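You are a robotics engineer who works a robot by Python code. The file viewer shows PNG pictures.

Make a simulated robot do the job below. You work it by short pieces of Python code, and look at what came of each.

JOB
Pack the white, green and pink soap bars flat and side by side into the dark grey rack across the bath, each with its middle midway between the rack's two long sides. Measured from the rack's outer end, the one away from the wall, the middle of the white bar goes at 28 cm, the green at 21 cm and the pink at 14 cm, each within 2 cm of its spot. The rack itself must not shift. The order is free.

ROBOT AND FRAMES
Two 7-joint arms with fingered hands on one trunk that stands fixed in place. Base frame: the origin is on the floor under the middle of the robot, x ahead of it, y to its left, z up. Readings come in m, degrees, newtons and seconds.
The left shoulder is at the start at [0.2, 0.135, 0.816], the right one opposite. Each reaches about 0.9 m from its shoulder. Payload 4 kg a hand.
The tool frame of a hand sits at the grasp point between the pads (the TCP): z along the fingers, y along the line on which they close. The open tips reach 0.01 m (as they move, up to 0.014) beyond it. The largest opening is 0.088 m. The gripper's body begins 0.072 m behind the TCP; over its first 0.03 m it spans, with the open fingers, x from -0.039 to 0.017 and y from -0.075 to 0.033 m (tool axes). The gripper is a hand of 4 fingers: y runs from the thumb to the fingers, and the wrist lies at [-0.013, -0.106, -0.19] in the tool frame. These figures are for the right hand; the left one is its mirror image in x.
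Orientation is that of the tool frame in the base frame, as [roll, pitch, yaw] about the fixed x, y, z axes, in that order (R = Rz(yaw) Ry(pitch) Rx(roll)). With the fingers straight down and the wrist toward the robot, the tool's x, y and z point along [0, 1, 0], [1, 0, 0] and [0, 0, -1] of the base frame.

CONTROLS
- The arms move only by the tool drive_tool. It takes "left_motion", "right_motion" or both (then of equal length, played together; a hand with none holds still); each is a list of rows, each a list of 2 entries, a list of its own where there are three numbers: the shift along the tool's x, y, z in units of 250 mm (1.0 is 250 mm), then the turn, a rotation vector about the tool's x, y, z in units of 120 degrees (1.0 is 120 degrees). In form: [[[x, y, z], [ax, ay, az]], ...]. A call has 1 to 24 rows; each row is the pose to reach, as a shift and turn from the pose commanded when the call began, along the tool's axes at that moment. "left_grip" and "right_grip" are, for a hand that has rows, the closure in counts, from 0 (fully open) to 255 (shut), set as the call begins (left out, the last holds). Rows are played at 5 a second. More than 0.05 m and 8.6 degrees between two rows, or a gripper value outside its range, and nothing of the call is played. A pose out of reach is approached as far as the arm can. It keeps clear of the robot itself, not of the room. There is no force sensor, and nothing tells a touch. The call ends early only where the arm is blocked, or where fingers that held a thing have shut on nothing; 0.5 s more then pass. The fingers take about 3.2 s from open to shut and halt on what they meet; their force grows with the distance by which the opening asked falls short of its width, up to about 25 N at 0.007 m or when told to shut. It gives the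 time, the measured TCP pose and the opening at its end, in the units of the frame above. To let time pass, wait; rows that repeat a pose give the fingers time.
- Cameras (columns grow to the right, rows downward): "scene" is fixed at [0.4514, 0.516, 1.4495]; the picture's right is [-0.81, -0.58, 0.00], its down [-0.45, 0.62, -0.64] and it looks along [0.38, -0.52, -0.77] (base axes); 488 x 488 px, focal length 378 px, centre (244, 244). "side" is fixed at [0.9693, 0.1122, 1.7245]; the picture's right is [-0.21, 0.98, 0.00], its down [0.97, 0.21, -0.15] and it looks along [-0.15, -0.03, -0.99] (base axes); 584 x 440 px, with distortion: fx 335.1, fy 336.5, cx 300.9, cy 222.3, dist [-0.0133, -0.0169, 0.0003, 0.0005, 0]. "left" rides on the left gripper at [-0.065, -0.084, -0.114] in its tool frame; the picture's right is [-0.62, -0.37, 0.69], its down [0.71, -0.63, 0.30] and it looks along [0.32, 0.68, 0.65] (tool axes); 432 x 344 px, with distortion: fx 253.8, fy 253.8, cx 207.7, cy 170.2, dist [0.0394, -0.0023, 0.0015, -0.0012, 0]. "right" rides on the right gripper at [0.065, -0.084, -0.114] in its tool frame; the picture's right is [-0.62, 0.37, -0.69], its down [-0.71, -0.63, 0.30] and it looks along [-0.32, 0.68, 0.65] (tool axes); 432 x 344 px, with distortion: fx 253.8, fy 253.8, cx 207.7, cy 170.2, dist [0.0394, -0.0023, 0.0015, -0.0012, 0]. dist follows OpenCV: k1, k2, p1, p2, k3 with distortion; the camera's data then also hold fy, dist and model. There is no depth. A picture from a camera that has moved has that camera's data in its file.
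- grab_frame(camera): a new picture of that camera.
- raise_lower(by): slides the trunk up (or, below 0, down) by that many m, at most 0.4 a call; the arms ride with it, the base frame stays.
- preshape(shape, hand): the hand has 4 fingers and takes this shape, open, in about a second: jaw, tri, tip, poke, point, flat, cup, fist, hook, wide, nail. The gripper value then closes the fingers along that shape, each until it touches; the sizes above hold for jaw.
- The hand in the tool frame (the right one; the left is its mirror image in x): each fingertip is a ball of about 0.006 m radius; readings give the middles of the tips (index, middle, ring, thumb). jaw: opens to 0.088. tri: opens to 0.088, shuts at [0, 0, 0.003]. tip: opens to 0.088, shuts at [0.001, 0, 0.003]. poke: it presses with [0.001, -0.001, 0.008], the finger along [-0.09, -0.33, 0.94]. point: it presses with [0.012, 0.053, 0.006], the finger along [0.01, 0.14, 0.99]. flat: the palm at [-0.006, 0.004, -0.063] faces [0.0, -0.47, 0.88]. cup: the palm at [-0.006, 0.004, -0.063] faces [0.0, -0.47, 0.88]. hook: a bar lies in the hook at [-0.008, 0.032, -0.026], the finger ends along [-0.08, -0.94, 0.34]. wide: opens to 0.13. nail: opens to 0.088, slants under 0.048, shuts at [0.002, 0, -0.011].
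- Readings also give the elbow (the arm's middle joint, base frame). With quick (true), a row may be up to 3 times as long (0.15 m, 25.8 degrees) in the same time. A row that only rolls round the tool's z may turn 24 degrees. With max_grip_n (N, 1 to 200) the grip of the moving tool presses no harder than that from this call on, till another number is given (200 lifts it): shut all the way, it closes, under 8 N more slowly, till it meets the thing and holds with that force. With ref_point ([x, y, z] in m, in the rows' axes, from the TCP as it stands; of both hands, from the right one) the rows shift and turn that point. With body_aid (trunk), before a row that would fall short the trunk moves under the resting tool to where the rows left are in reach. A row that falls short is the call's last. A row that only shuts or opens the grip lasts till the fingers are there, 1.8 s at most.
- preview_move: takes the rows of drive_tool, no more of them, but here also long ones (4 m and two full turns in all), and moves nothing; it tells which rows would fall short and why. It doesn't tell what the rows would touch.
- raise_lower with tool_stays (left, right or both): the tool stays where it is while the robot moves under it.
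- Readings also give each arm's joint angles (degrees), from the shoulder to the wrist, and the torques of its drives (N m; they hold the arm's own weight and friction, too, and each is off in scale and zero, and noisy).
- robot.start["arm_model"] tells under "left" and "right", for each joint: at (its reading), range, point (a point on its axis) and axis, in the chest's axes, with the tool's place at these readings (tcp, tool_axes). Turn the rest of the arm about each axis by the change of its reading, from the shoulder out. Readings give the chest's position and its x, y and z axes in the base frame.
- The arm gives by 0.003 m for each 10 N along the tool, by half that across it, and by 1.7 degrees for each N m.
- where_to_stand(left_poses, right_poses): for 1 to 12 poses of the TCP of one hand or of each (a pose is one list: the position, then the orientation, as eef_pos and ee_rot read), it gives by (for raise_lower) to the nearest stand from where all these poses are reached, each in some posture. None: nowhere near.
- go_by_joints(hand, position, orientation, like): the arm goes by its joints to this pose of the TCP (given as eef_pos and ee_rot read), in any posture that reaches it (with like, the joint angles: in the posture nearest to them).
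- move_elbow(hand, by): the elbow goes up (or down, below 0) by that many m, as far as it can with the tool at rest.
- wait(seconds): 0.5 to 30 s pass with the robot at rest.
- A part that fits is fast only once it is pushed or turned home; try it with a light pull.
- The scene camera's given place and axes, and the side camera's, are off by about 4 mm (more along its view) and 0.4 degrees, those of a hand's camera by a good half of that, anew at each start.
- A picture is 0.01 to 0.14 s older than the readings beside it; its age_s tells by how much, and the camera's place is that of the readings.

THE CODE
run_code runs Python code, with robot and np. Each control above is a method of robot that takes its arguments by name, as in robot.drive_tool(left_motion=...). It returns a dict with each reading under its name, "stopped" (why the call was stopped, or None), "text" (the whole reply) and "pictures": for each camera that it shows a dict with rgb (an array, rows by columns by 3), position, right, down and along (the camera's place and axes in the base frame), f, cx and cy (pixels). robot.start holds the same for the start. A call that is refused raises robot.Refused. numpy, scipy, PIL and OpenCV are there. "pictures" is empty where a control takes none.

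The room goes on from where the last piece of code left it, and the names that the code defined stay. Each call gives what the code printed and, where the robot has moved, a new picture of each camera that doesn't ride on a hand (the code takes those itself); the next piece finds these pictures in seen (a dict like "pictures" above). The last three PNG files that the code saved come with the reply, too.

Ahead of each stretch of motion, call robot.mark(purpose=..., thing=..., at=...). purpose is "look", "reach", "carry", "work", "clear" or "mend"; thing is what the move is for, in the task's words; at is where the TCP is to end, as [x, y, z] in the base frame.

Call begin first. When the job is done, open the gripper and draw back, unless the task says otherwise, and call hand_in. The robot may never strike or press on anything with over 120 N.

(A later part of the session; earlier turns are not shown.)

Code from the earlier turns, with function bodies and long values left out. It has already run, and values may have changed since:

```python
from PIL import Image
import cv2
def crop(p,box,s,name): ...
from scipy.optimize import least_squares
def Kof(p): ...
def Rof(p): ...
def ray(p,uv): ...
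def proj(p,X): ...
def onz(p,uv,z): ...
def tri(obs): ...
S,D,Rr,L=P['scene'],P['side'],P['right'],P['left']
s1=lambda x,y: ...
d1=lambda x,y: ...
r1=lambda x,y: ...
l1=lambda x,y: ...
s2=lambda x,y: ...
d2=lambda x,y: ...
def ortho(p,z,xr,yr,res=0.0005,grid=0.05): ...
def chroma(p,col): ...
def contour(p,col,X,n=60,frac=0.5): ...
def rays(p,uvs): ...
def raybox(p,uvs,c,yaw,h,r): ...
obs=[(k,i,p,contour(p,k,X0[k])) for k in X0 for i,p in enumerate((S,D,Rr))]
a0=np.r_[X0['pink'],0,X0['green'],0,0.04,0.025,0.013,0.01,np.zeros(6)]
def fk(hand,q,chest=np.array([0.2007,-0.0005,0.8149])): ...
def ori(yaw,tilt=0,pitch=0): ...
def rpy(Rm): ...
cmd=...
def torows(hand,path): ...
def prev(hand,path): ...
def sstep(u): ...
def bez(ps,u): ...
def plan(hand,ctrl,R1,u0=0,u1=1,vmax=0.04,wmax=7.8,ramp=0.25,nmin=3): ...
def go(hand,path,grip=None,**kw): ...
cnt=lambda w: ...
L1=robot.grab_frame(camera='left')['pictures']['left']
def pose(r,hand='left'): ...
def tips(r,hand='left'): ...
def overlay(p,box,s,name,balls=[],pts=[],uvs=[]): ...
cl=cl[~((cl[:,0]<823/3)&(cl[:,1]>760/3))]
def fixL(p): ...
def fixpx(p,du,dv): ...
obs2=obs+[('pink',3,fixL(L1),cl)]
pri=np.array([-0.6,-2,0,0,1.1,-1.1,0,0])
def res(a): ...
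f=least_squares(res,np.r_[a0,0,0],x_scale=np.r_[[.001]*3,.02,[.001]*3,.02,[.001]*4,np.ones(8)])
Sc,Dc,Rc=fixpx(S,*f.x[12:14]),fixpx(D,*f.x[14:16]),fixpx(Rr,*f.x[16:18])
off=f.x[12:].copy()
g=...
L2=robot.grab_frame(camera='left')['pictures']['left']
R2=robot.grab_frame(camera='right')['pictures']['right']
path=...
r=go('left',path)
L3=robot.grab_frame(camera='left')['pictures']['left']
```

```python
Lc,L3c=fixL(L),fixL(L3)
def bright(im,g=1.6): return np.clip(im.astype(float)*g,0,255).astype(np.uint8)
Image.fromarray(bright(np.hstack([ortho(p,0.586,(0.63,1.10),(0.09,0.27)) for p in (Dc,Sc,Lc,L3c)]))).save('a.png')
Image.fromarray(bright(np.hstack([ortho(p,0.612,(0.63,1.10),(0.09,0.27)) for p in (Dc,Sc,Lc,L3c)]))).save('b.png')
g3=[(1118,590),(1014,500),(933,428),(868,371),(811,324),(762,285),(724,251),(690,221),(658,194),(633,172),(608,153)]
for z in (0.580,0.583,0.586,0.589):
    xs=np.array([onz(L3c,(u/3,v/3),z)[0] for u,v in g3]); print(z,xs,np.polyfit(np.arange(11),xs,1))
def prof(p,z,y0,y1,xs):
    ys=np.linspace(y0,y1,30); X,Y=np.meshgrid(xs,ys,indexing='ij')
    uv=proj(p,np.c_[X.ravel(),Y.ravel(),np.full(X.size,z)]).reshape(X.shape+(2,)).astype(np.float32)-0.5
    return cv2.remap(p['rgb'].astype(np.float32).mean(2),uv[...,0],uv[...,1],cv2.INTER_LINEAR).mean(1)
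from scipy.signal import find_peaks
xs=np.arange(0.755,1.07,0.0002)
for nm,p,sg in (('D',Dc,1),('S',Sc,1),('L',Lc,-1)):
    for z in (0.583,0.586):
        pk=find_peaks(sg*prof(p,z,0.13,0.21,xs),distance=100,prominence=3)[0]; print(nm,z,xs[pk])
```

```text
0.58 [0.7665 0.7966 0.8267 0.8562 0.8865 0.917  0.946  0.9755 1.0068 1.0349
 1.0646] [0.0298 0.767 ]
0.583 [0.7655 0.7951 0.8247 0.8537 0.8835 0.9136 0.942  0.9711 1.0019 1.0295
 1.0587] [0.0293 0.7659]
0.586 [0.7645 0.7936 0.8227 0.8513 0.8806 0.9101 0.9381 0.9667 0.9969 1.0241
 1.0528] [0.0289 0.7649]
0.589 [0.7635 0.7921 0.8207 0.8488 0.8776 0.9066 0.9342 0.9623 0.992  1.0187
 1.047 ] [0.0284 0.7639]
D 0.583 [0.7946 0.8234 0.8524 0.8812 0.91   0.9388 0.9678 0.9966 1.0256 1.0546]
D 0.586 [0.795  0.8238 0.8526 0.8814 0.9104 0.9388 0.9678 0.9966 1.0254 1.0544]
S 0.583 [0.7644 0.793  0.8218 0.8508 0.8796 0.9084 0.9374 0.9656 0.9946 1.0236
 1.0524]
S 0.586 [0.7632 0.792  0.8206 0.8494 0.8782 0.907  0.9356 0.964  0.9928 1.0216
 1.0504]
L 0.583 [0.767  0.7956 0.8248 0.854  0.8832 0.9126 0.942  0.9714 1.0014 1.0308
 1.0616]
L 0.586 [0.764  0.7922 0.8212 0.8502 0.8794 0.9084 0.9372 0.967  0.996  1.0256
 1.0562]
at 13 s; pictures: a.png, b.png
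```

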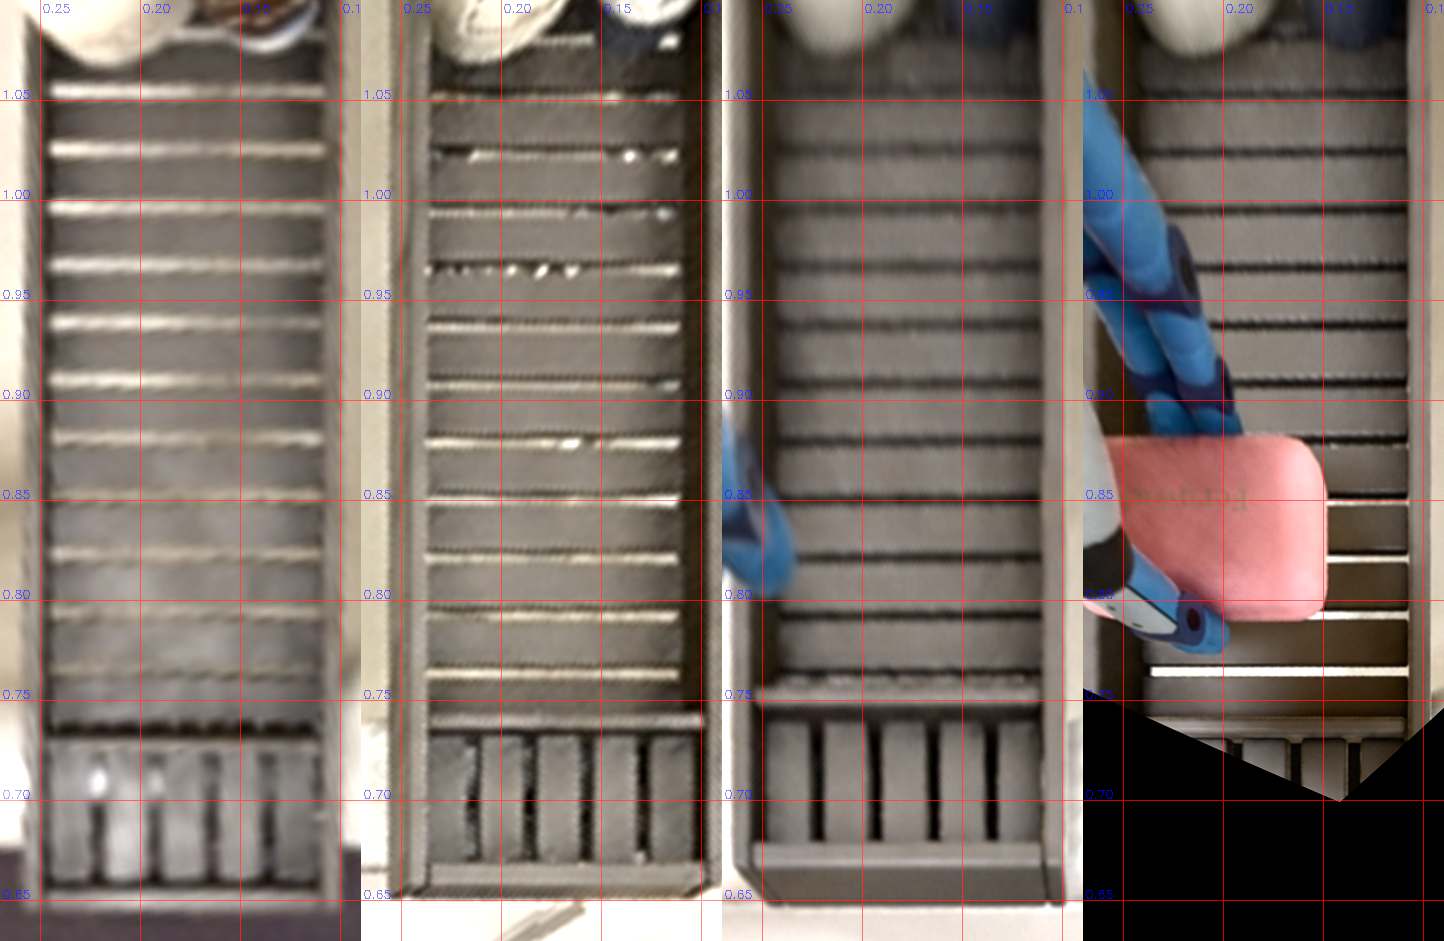

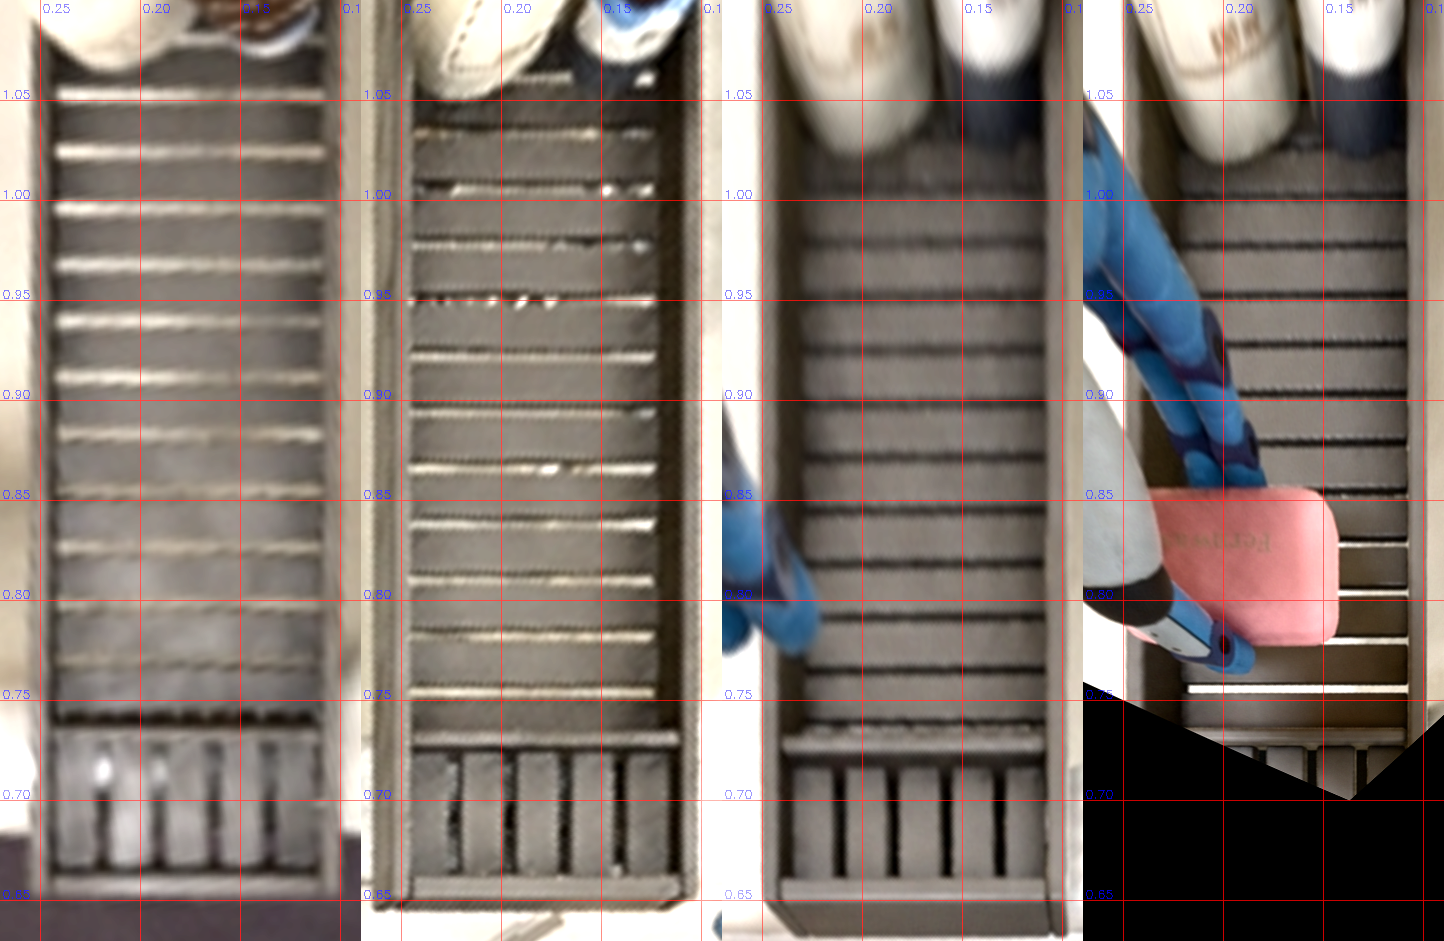

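```python
robot.mark(purpose='carry',thing='pink soap bar',at=[0.789,0.1755,0.602])
r=go('left',plan('left',[[0.789,0.175,0.6008]],ori(0),vmax=0.014))
L4=robot.grab_frame(camera='left')['pictures']['left']; rd4=r
crop(L4,(0,0,432,344),3,'a.png')
for q in (L2,L3,L4):
    m=(chroma(q,'pink')>25); m[:140]=0; m[:,:170]=0; m[250:]=0; m[:,295:]=0
    yy,xx=np.nonzero(m); print(m.sum(),xx.mean(),yy.mean(),yy.min(),xx.max())
```

```text
rows 5 stopped None t 14.3 cmd [0.789  0.175  0.6008] [180.   0.  90.]
   eef_pos [0.7881, 0.1748, 0.6015]
   ee_rot [-179.9, -0.2, 89.9]
   opening 0.0457
   fingertips [[-0.0073, 0.0288, 0.0038], [0.0073, 0.0274, 0.0035], [0.0214, -0.0042, -0.055], [0.0, -0.0305, 0.0031]]
   joint angles [-5.0, 46.4, -15.3, 102.2, 113.4, 13.3, -112.0]
   joint torques [-0.65, -17.75, -1.72, -4.56, 0.27, 0.32, 0.05]
   elbow [0.4861, 0.119, 1.0391]
   chest [0.2005, 0.0002, 0.8155] pics []
7477 235.01711916544068 205.18229236324729 150 290
7607 235.62902589719994 205.2659392664651 150 291
7490 234.90120160213618 205.16969292389854 150 290
at 14 s; pictures: scene, side, a.png
```

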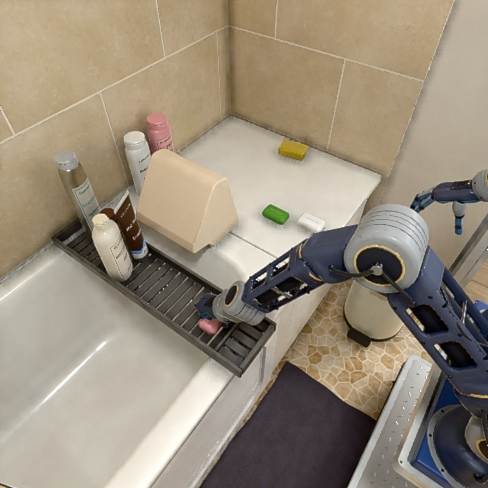

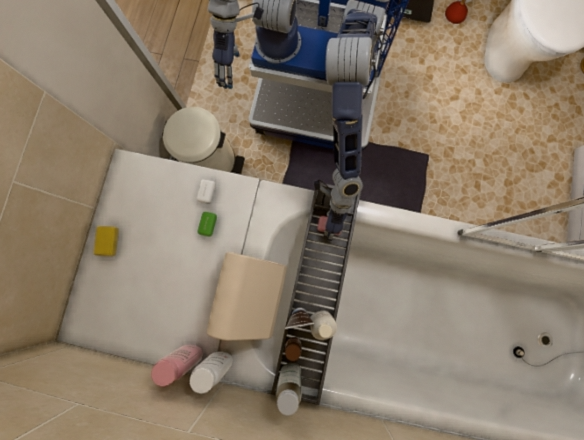

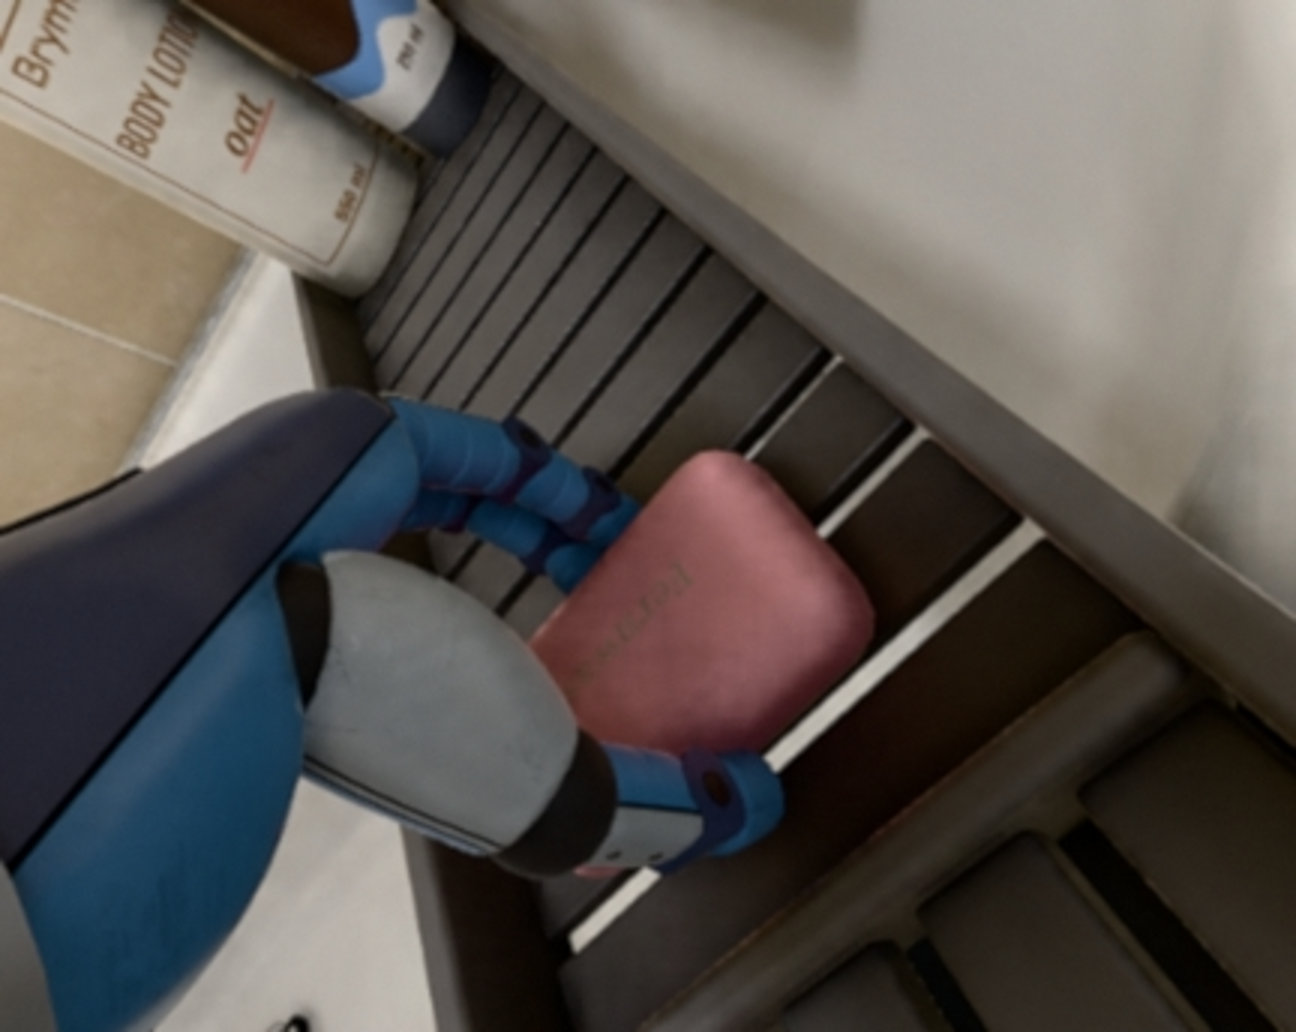

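```python
g4=[(1034,529),(916,421),(832,351),(762,293),(710,248),(665,210),(630,178),(597,147),(569,124),(546,104)]
sl=[]
for z in (0.582,0.584,0.586,0.588):
    xs=np.array([onz(fixL(L4),(u/3,v/3),z)[0] for u,v in g4]); c=np.polyfit(np.arange(10),xs,1); sl.append(c[0]); print(z,c)
zf=np.interp(-0.02885,-np.array(sl),[0.582,0.584,0.586,0.588]); print('floor',zf)
if zf>0.584:
    robot.mark(purpose='clear',thing='pink soap bar',at=[0.789,0.175,0.601])
    r=go('left',[tuple(cmd['left'])],grip=cnt(0.057))
    L5=robot.grab_frame(camera='left')['pictures']['left']; rd5=r
    crop(L5,(0,0,432,344),3,'a.png')
    m=(chroma(L5,'pink')>25); m[:140]=0; m[:,:170]=0; m[250:]=0; m[:,300:]=0
    yy,xx=np.nonzero(m); print(m.sum(),xx.mean(),yy.mean(),yy.min(),xx.max())
TG=23
path=plan('left',[[0.789,0.175,0.71],[0.789,0.16,0.72],[0.80,-0.20,0.70],[0.845,-0.2375,0.645]],ori(-90,TG),u0=0.10,u1=1,vmax=0.04)
print(np.array([p for p,_ in path])); print(prev('left',path+[([0.868,-0.2375,0.59],ori(-90,TG))]))
```

```text
0.582 [0.0296 0.7661]
0.584 [0.0292 0.7652]
0.586 [0.0287 0.7642]
0.588 [0.0283 0.7633]
floor 0.5854167557777812
rows 1 stopped None t 15.6 cmd [0.789  0.175  0.6008] [180.   0.  90.]
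   eef_pos [0.789, 0.1744, 0.6015]
   ee_rot [-179.9, -0.2, 89.9]
   opening 0.0572
   fingertips [[-0.0075, 0.0342, 0.0031], [0.0067, 0.0335, 0.0033], [0.0211, -0.0064, -0.0485], [0.0005, -0.0359, 0.0031]]
   joint angles [-5.0, 46.3, -15.2, 102.3, 113.3, 13.2, -111.9]
   joint torques [-0.39, -16.72, -1.36, -4.38, 0.17, 0.22, 0.07]
   elbow [0.4861, 0.119, 1.0391]
   chest [0.2004, 0.0002, 0.8155] pics []
7505 236.59666888740838 206.54470353097935 151 292
[[ 0.789   0.175   0.6049]
 [ 0.789   0.1748  0.6172]
 [ 0.789   0.1731  0.6374]
 [ 0.7893  0.1655  0.6616]
 [ 0.7898  0.15    0.6789]
 [ 0.7908  0.1284  0.6896]
 [ 0.7921  0.1023  0.696 ]
 [ 0.7938  0.0722  0.6994]
 [ 0.796   0.0385  0.7005]
 [ 0.7988  0.0015  0.6996]
 [ 0.8022 -0.0367  0.697 ]
 [ 0.8061 -0.0748  0.693 ]
 [ 0.8108 -0.1126  0.6876]
 [ 0.8165 -0.15    0.6806]
 [ 0.8233 -0.1845  0.672 ]
 [ 0.8304 -0.2103  0.6631]
 [ 0.8373 -0.2271  0.6544]
 [ 0.8429 -0.2354  0.6476]
 [ 0.845  -0.2375  0.645 ]]
every row is in reach
left fingertips at the last pose, as now bent (base frame): [[0.862, -0.271, 0.585], [0.875, -0.271, 0.591], [0.868, -0.231, 0.643], [0.869, -0.201, 0.588]]
at 16 s; pictures: scene, side, a.png
```

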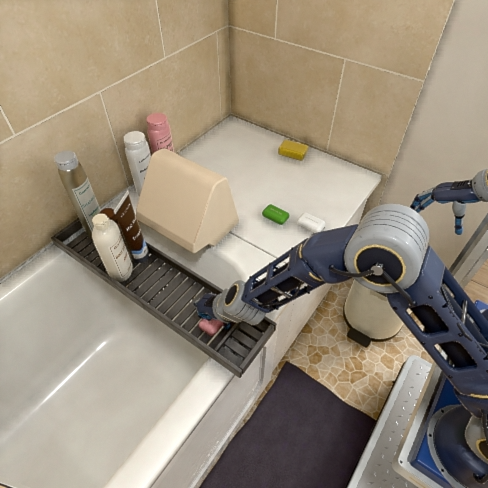

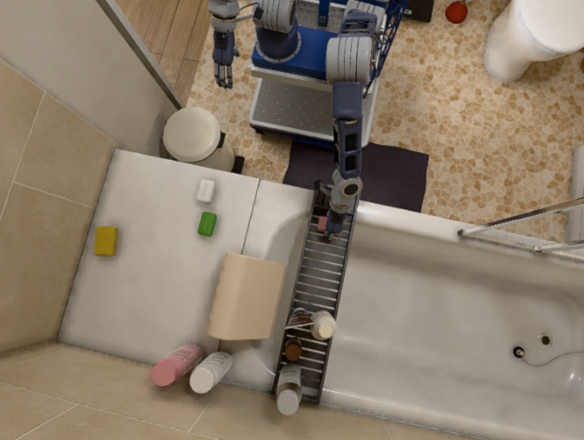

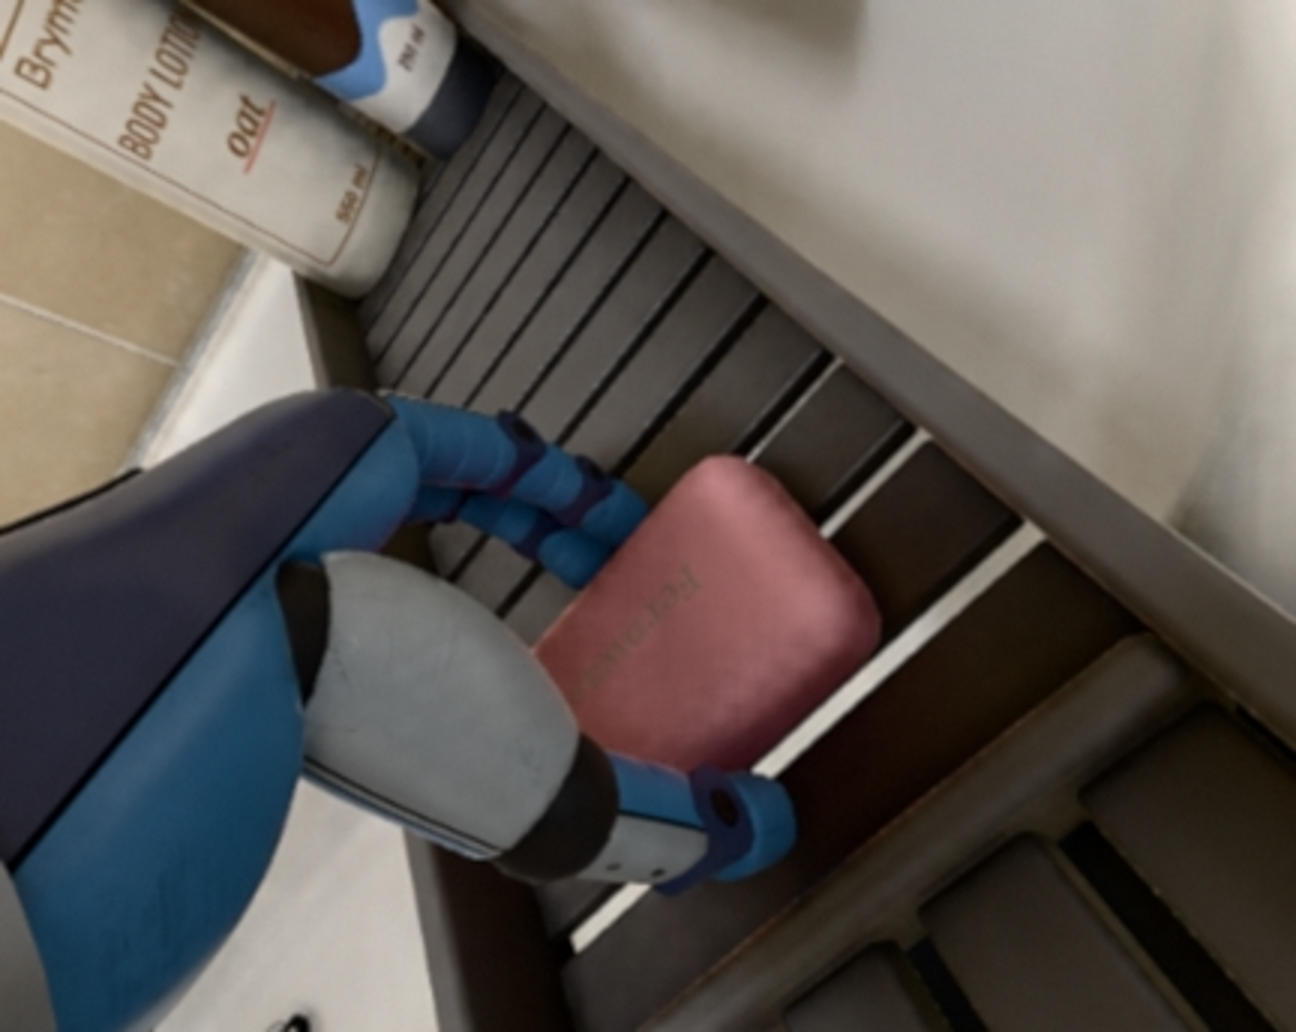

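```python
robot.mark(purpose='reach',thing='green soap bar',at=[0.868,-0.2375,0.59])
r=go('left',path)
L6=robot.grab_frame(camera='left')['pictures']['left']; rd6=r
R6=robot.grab_frame(camera='right')['pictures']['right']
cg=contour(L6,'green',[0.869,-0.2375,0.595],n=90)
overlay(fixL(L6),(0,0,432,344),3,'a.png',balls=tips(r),uvs=cg); crop(R6,(110,30,260,200),6,'b.png')
```

```text
rows 19 stopped None t 19.9 cmd [ 0.845  -0.2375  0.645 ] [180. -23.   0.]
   eef_pos [0.8439, -0.2373, 0.6456]
   ee_rot [-179.8, -23.1, -0.1]
   opening 0.0568
   fingertips [[-0.0075, 0.0342, 0.0031], [0.0067, 0.0335, 0.0033], [0.0209, -0.0057, -0.0462], [0.0001, -0.0351, 0.003]]
   joint angles [-25.8, 63.7, -2.7, 54.1, 49.2, 36.1, -106.7]
   joint torques [-0.81, -21.05, 0.26, -6.21, 0.38, -0.19, 0.04]
   elbow [0.5074, -0.0115, 0.9419]
   chest [0.2005, -0.0001, 0.8154] pics []
at 20 s; pictures: scene, side, a.png, b.png
```

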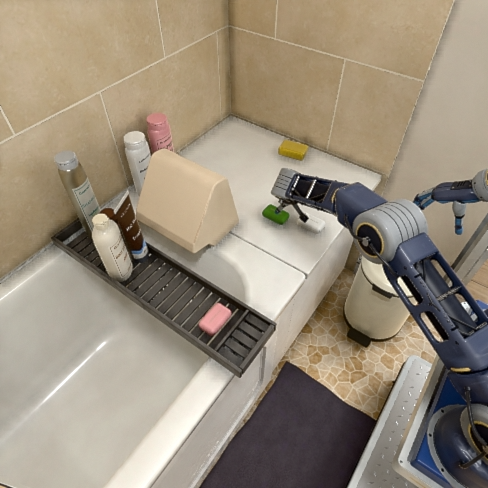

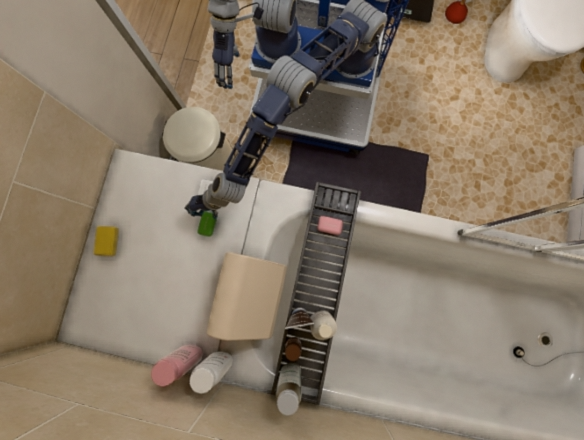

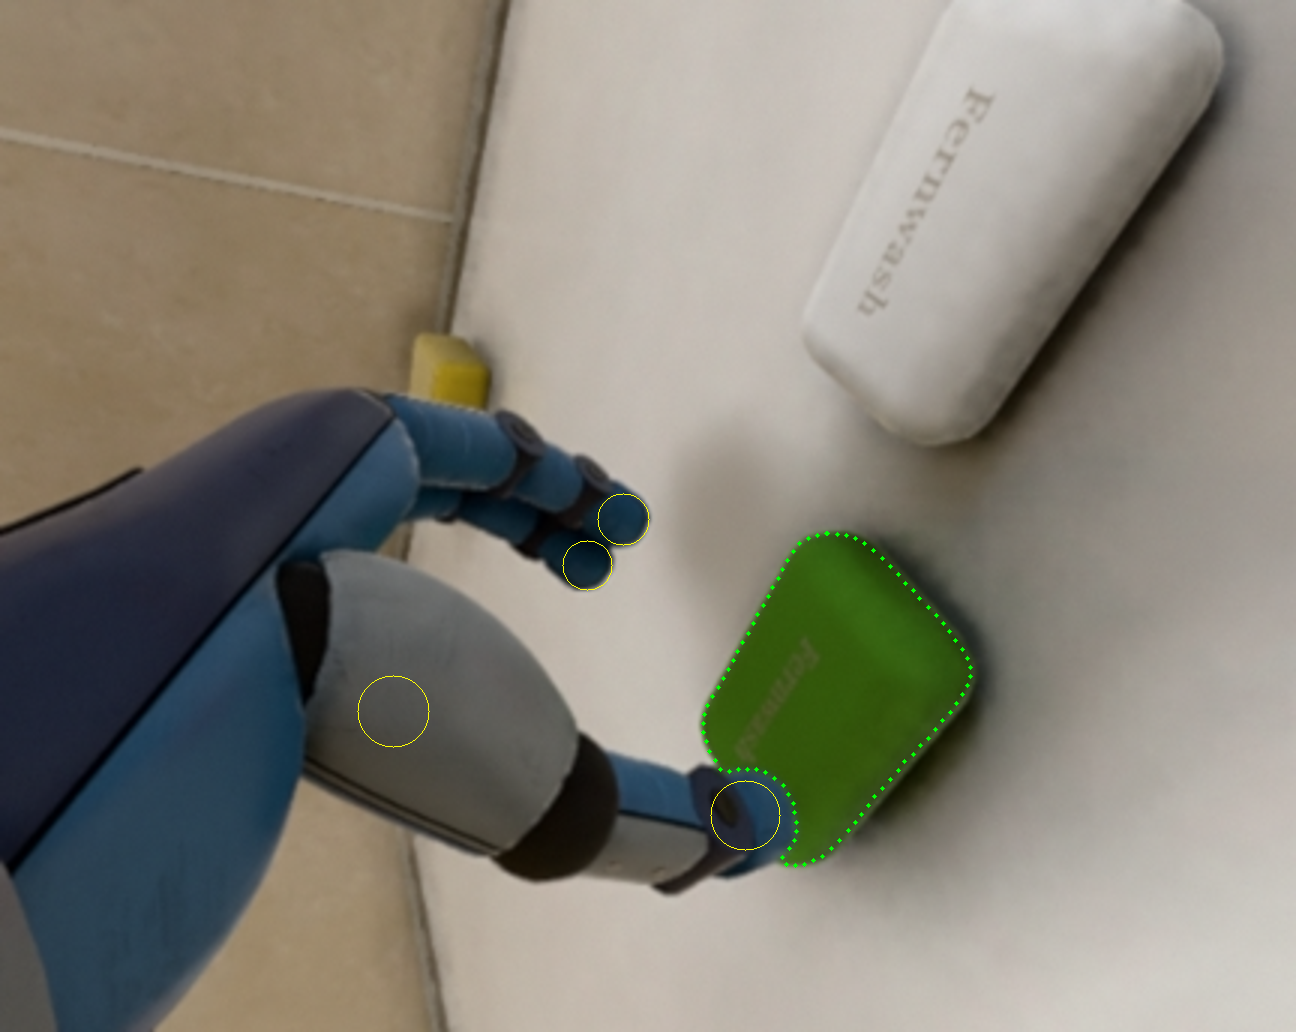

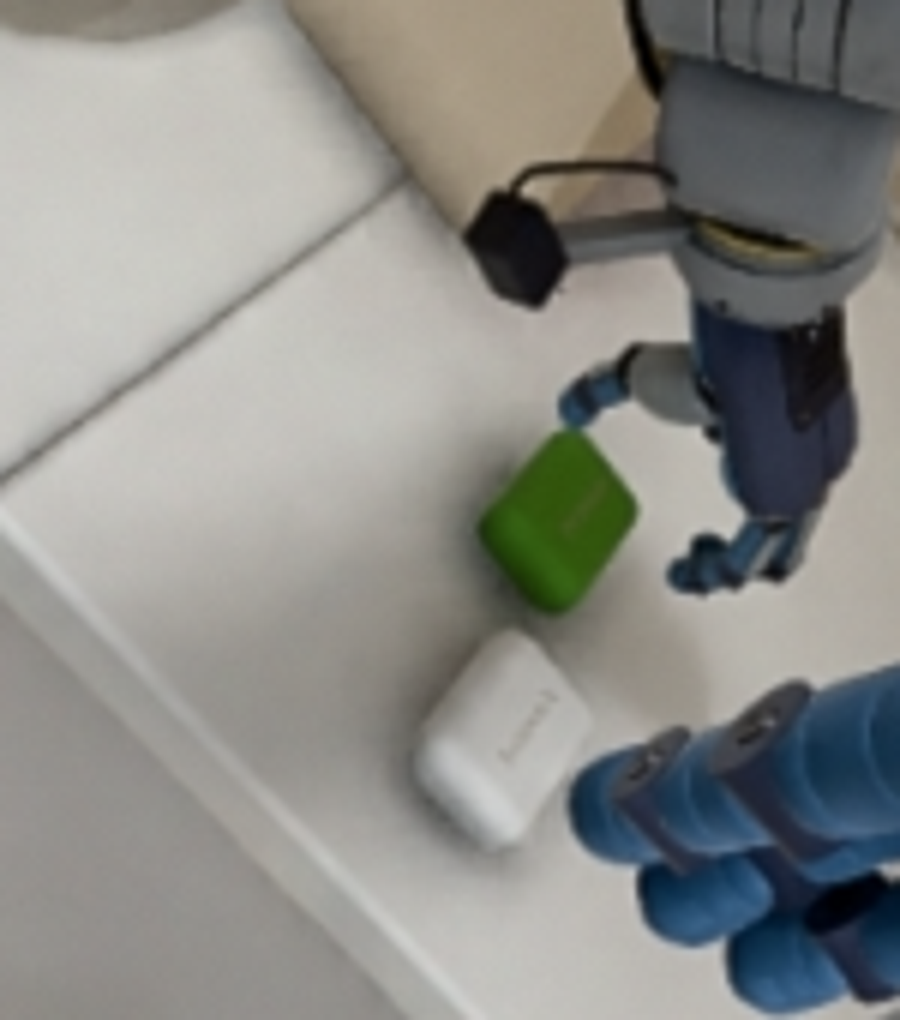

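```python
cg2=cg[np.linalg.norm(cg*3-[745,818],axis=1)>64]
g=least_squares(lambda a:raybox(fixL(L6),cg2,a[:3],a[3],[0.04,0.025,0.013],0.0107)/0.001,[0.869,-0.237,0.588,0],x_scale=[.001,.001,.001,.02]);print('green',g.x,np.std(g.fun))
g=least_squares(lambda a:raybox(fixL(L6),cg2,np.r_[a[:2],0.588],a[2],[0.04,0.025,0.013],0.0107)/0.001,[0.869,-0.237,0],x_scale=[.001,.001,.02]);print('green',g.x,np.std(g.fun))
print('green text',onz(fixL(L6),(777/3,702/3),0.601))
print('white text',onz(fixL(L6),(981/3,90/3),0.601),onz(fixL(L6),(868/3,313/3),0.601))
def fitbar(p,col,X,yaw):
    c=contour(p,col,X)
    g=least_squares(lambda a:raybox(p,c,np.r_[a[:2],X[2]],a[2],[0.04,0.025,0.013],0.0107)/0.001,[X[0],X[1],yaw],x_scale=[.001,.001,.02]); return g.x,np.std(g.fun)
print('pink',fitbar(fixpx(seen['side'],*off[2:4]),'pink',[0.789,0.175,0.598],np.pi/2),fitbar(fixpx(seen['scene'],*off[0:2]),'pink',[0.789,0.175,0.598],np.pi/2))
Image.fromarray(np.hstack([ortho(p,0.605,(0.63,1.0),(0.07,0.29)) for p in (Dc,fixpx(seen['side'],*off[2:4]))])).save('a.png')
```

```text
green [ 0.8719 -0.2391  0.5854  0.0084] 0.27516845227714865
green [ 0.8701 -0.2376  0.0012] 0.34333778223604683
green text [ 0.8681 -0.2378  0.601 ]
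white text [ 0.739  -0.2718  0.601 ] [ 0.7813 -0.2708  0.601 ]
pink (array([0.7869, 0.1764, 1.5577]), np.float64(0.52368280615067)) (array([0.7886, 0.1736, 1.552 ]), np.float64(0.4669934688065793))
at 20 s; pictures: a.png
```

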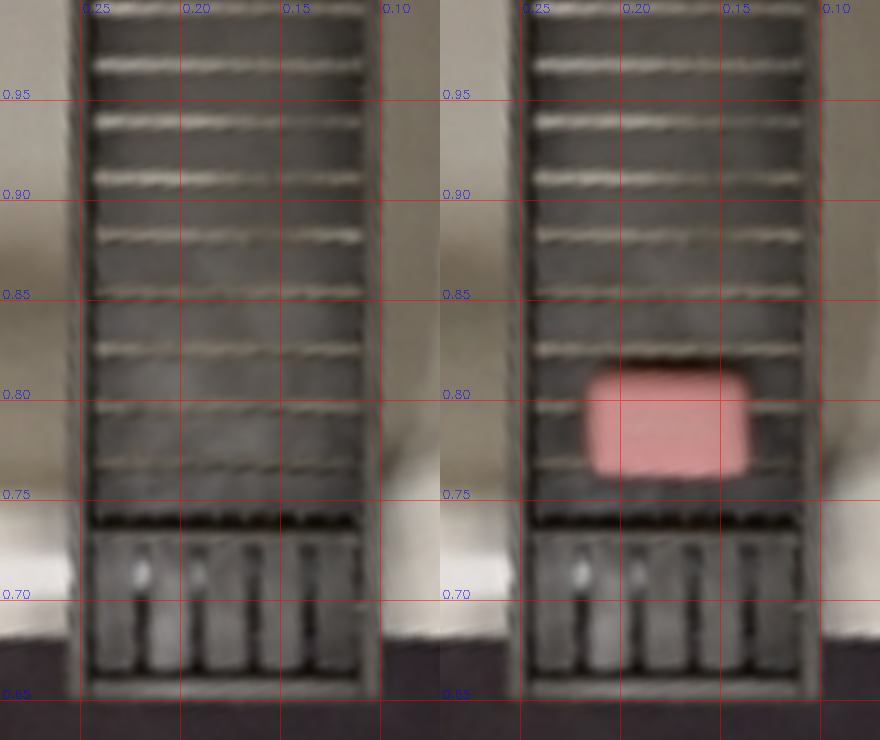

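```python
robot.mark(purpose='reach',thing='green soap bar',at=[0.868,-0.238,0.590])
r=go('left',plan('left',[[0.866,-0.238,0.61],[0.8685,-0.238,0.5893]],ori(-90,TG),vmax=0.016),grip=cnt(0.070))
if r['stopped'] is None:
    r=go('left',[tuple(cmd['left'])],grip=255,max_grip_n=12)
L7=robot.grab_frame(camera='left')['pictures']['left']; R7=robot.grab_frame(camera='right')['pictures']['right']; rd7=r
crop(L7,(0,0,432,344),3,'a.png'); crop(R7,(150,60,260,170),8,'b.png')
```

```text
rows 6 stopped None t 21.5 cmd [ 0.8685 -0.238   0.5893] [180. -23.   0.]
   eef_pos [0.8676, -0.2366, 0.5899]
   ee_rot [-179.9, -22.8, 0.0]
   opening 0.0702
   fingertips [[-0.0068, 0.0409, 0.0036], [0.0065, 0.0418, 0.0033], [0.0209, -0.0057, -0.0462], [0.0002, -0.0416, 0.0029]]
   joint angles [-24.8, 74.5, -3.0, 41.2, 47.8, 38.2, -104.7]
   joint torques [-0.11, -22.62, 0.44, -6.05, 0.48, -0.24, 0.05]
   elbow [0.5245, -0.0141, 0.8739]
   chest [0.2005, -0.0, 0.8155] pics []
rows 1 stopped None t 23.2 cmd [ 0.8685 -0.238   0.5893] [180. -23.   0.]
   eef_pos [0.8675, -0.2368, 0.5901]
   ee_rot [-180.0, -22.9, 0.1]
   opening 0.0461
   fingertips [[-0.0072, 0.028, 0.003], [0.0077, 0.0273, 0.0025], [0.0213, -0.0045, -0.051], [0.0, -0.0311, 0.003]]
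   joint angles [-24.8, 74.5, -2.9, 41.3, 47.8, 38.1, -104.7]
   joint torques [-0.55, -22.33, 0.1, -6.32, 0.36, -0.16, 0.1]
   elbow [0.5245, -0.0141, 0.8739]
   chest [0.2005, -0.0001, 0.8154] pics []
at 23 s; pictures: scene, side, a.png, b.png
```

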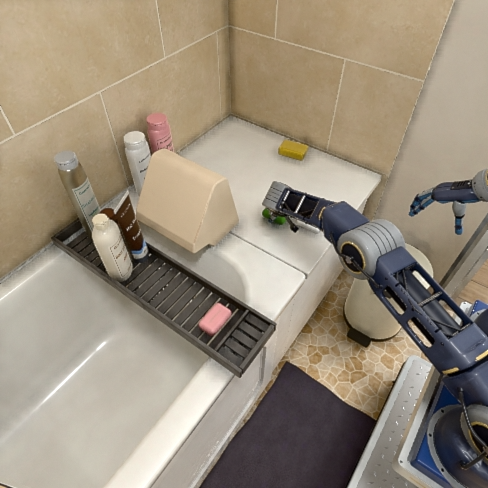

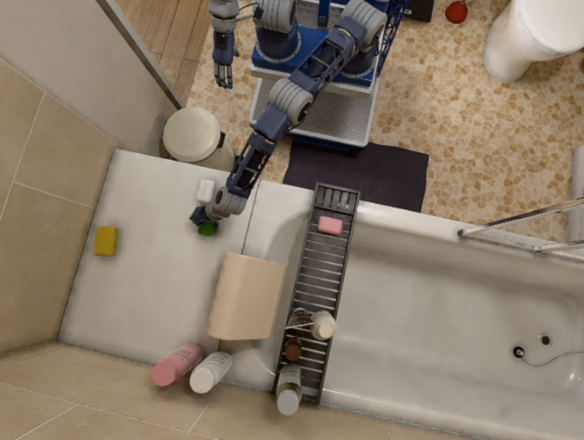

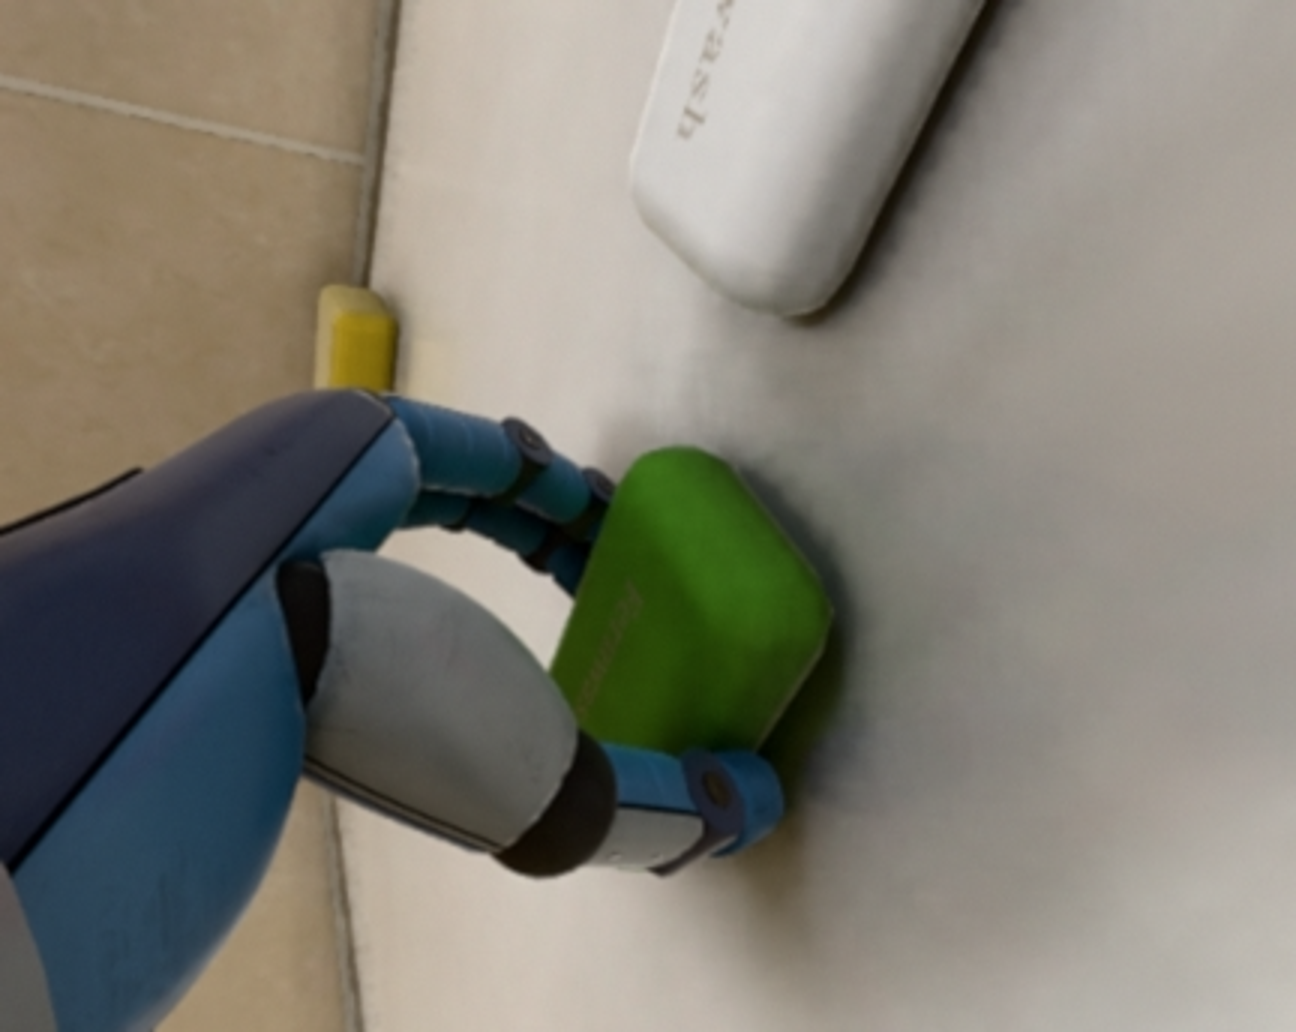

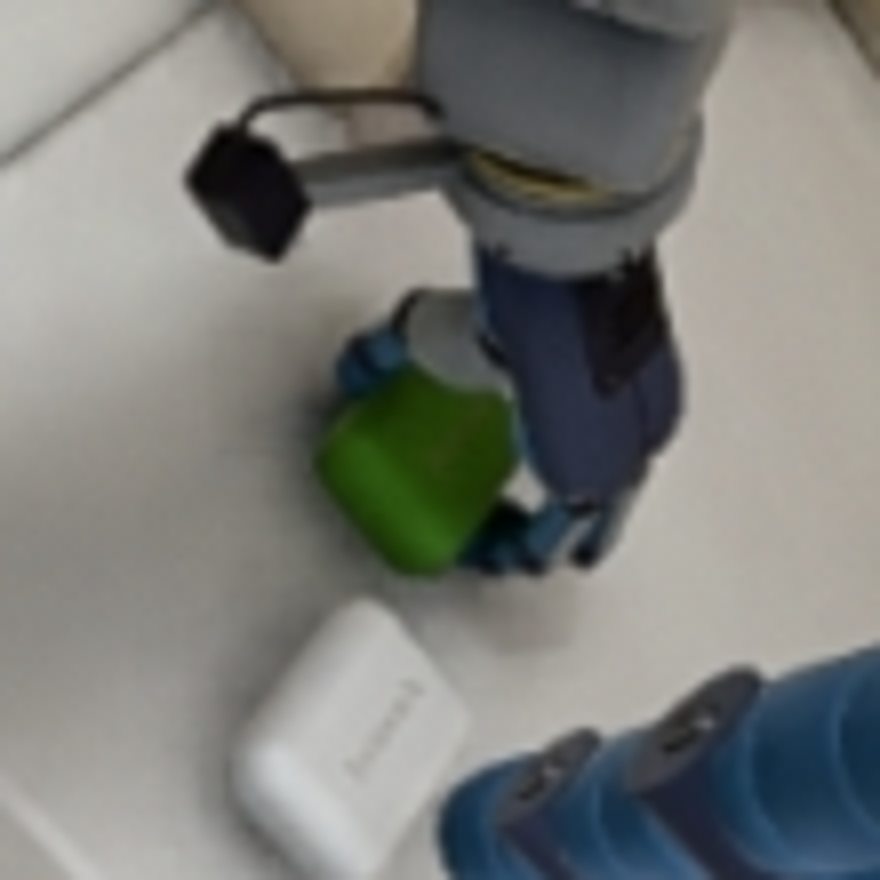

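```python
robot.mark(purpose='carry',thing='green soap bar',at=[0.862,0.1735,0.600])
path=plan('left',[[0.85,-0.238,0.69],[0.80,-0.20,0.70],[0.855,0.135,0.70],[0.8625,0.1735,0.65]],ori(0,TG),u0=0.08,u1=1,vmax=0.037)
t=prev('left',path+[([0.8625,0.1735,0.60],ori(0,TG))]); print(t)
if t.startswith('every row'):
    r=go('left',path)
    L8=robot.grab_frame(camera='left')['pictures']['left']; rd8=r
    crop(L8,(0,0,432,344),3,'a.png')
    for q,rr in ((L7,rd7),(L8,rd8)):
        p,Q=pose(rr); c=contour(q,'green',p+Q@[-0.02,0,0],n=120)
        c=c[(c[:,1]*3<738)&~((c[:,0]*3<640)&(c[:,1]*3>660))]
        g=least_squares(lambda a:raybox(fixL(q),c,a[:3],a[3],[0.04,0.025,0.013],0.0107)/0.001,np.r_[p,np.arctan2(Q[1,0],Q[0,0])],x_scale=[.001,.001,.001,.02]);print('green',g.x,Q.T@(g.x[:3]-p),np.std(g.fun))
```

```text
every row is in reach
left fingertips at the last pose, as now bent (base frame): [[0.89, 0.168, 0.595], [0.89, 0.181, 0.601], [0.856, 0.173, 0.656], [0.831, 0.175, 0.598]]
rows 19 stopped None t 27.4 cmd [0.8625 0.1735 0.65  ] [180. -23.  90.]
   eef_pos [0.8619, 0.1746, 0.6512]
   ee_rot [-179.9, -22.9, 89.7]
   opening 0.046
   fingertips [[-0.0072, 0.028, 0.003], [0.0078, 0.028, 0.0022], [0.0216, -0.004, -0.0552], [0.0, -0.0311, 0.003]]
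   joint angles [-32.2, 61.4, -51.9, 83.8, 61.4, 18.5, -46.9]
   joint torques [0.07, -18.9, -5.34, -3.84, 0.21, -0.71, 0.03]
   elbow [0.4929, -0.017, 0.9676]
   chest [0.2005, 0.0001, 0.8156] pics []
green [ 0.8827 -0.2558  0.5673  0.0219] [0.0051 0.019  0.0269] 5.259758093651475
green [0.863  0.1747 0.645  1.5711] [-0.0023  0.0011  0.0058] 0.38930696083726013
at 27 s; pictures: scene, side, a.png
```

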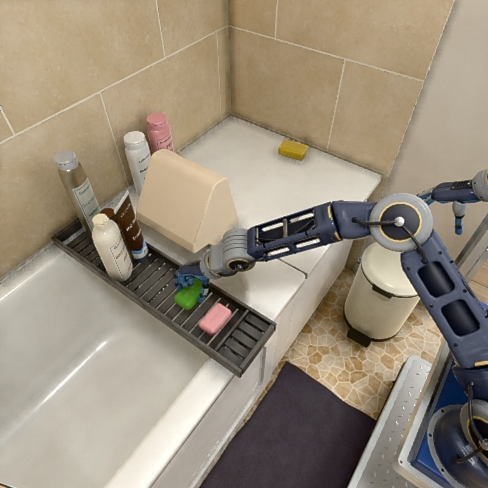

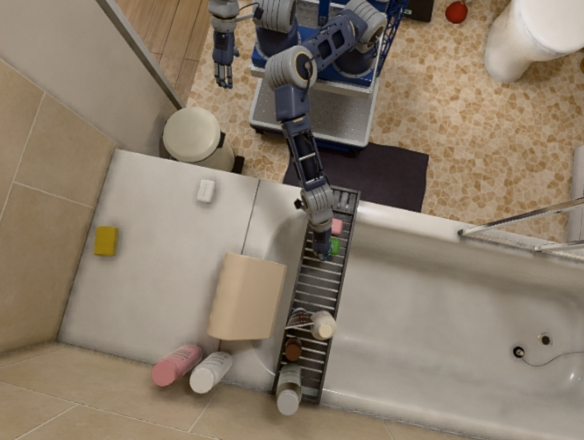

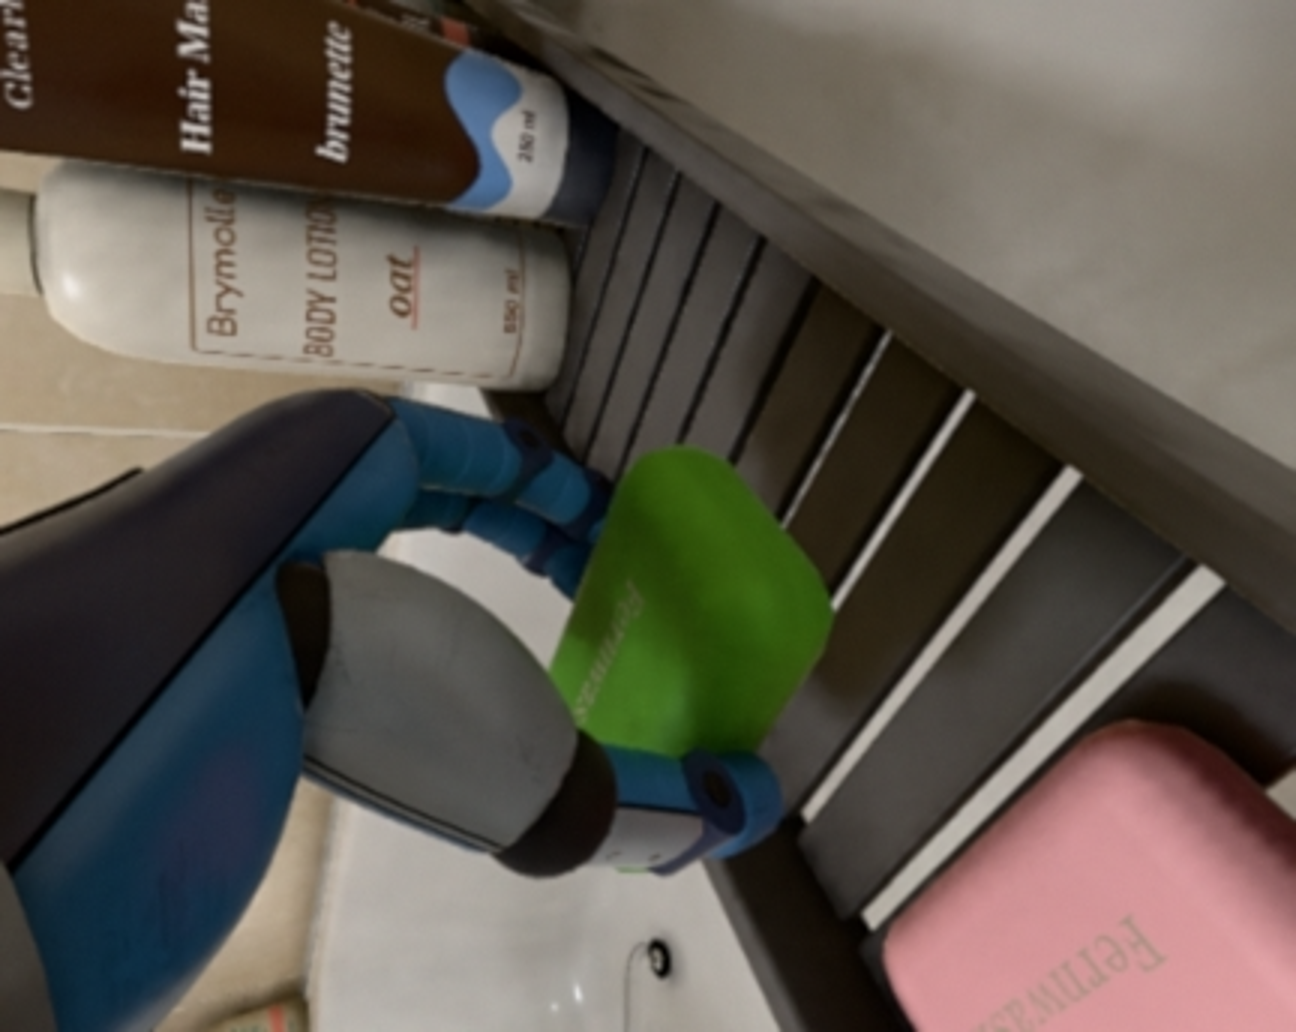

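```python
robot.mark(purpose='carry',thing='green soap bar',at=[0.862,0.174,0.600])
r=go('left',plan('left',[[0.8625,0.1738,0.5993]],ori(0,TG),vmax=0.014))
L9=robot.grab_frame(camera='left')['pictures']['left']
if r['stopped'] is None:
    robot.mark(purpose='clear',thing='green soap bar',at=[0.862,0.174,0.600])
    r=go('left',[tuple(cmd['left'])],grip=cnt(0.056))
L10=robot.grab_frame(camera='left')['pictures']['left']
crop(np.hstack([L9['rgb'],L10['rgb']]),(0,0,864,344),2,'a.png')
path=plan('left',[[0.8625,0.1738,0.71],[0.862,0.155,0.72],[0.765,-0.23,0.71],[0.7595,-0.271,0.645]],ori(-90),u0=0.10,u1=1,vmax=0.04)
print(np.array([p for p,_ in path])[:6]); print(prev('left',path+[([0.7595,-0.271,0.59],ori(-90))]))
```

```text
rows 5 stopped None t 28.8 cmd [0.8625 0.1738 0.5993] [180. -23.  90.]
   eef_pos [0.8625, 0.1743, 0.5995]
   ee_rot [-179.9, -22.9, 89.7]
   opening 0.0455
   fingertips [[-0.0072, 0.028, 0.003], [0.0078, 0.028, 0.0022], [0.0216, -0.004, -0.0552], [0.0, -0.0311, 0.003]]
   joint angles [-28.5, 63.9, -44.5, 83.6, 63.8, 11.7, -50.3]
   joint torques [-0.33, -19.05, -5.07, -4.4, 0.12, -0.66, 0.09]
   elbow [0.5053, 0.0, 0.9511]
   chest [0.2005, 0.0001, 0.8156] pics []
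rows 1 stopped None t 29.9 cmd [0.8625 0.1738 0.5993] [180. -23.  90.]
   eef_pos [0.8626, 0.174, 0.6]
   ee_rot [-179.9, -22.9, 89.7]
   opening 0.0566
   fingertips [[-0.0072, 0.0331, 0.0031], [0.0081, 0.0343, 0.0043], [0.0215, -0.0055, -0.0496], [0.0007, -0.0351, 0.0035]]
   joint angles [-28.6, 63.9, -44.5, 83.7, 63.7, 11.7, -50.2]
   joint torques [-0.58, -18.39, -4.79, -4.13, 0.13, -0.5, 0.09]
   elbow [0.5087, -0.0007, 0.9522]
   chest [0.2005, 0.0001, 0.8156] pics []
[[0.8625 0.1738 0.6032]
 [0.8625 0.1736 0.6147]
 [0.8622 0.172  0.6338]
 [0.8608 0.1649 0.6579]
 [0.8575 0.1497 0.6764]
 [0.8525 0.1274 0.6887]]
every row is in reach
left fingertips at the last pose, as now bent (base frame): [[0.752, -0.304, 0.587], [0.767, -0.305, 0.587], [0.78, -0.265, 0.64], [0.759, -0.236, 0.587]]
at 30 s; pictures: scene, side, a.png
```

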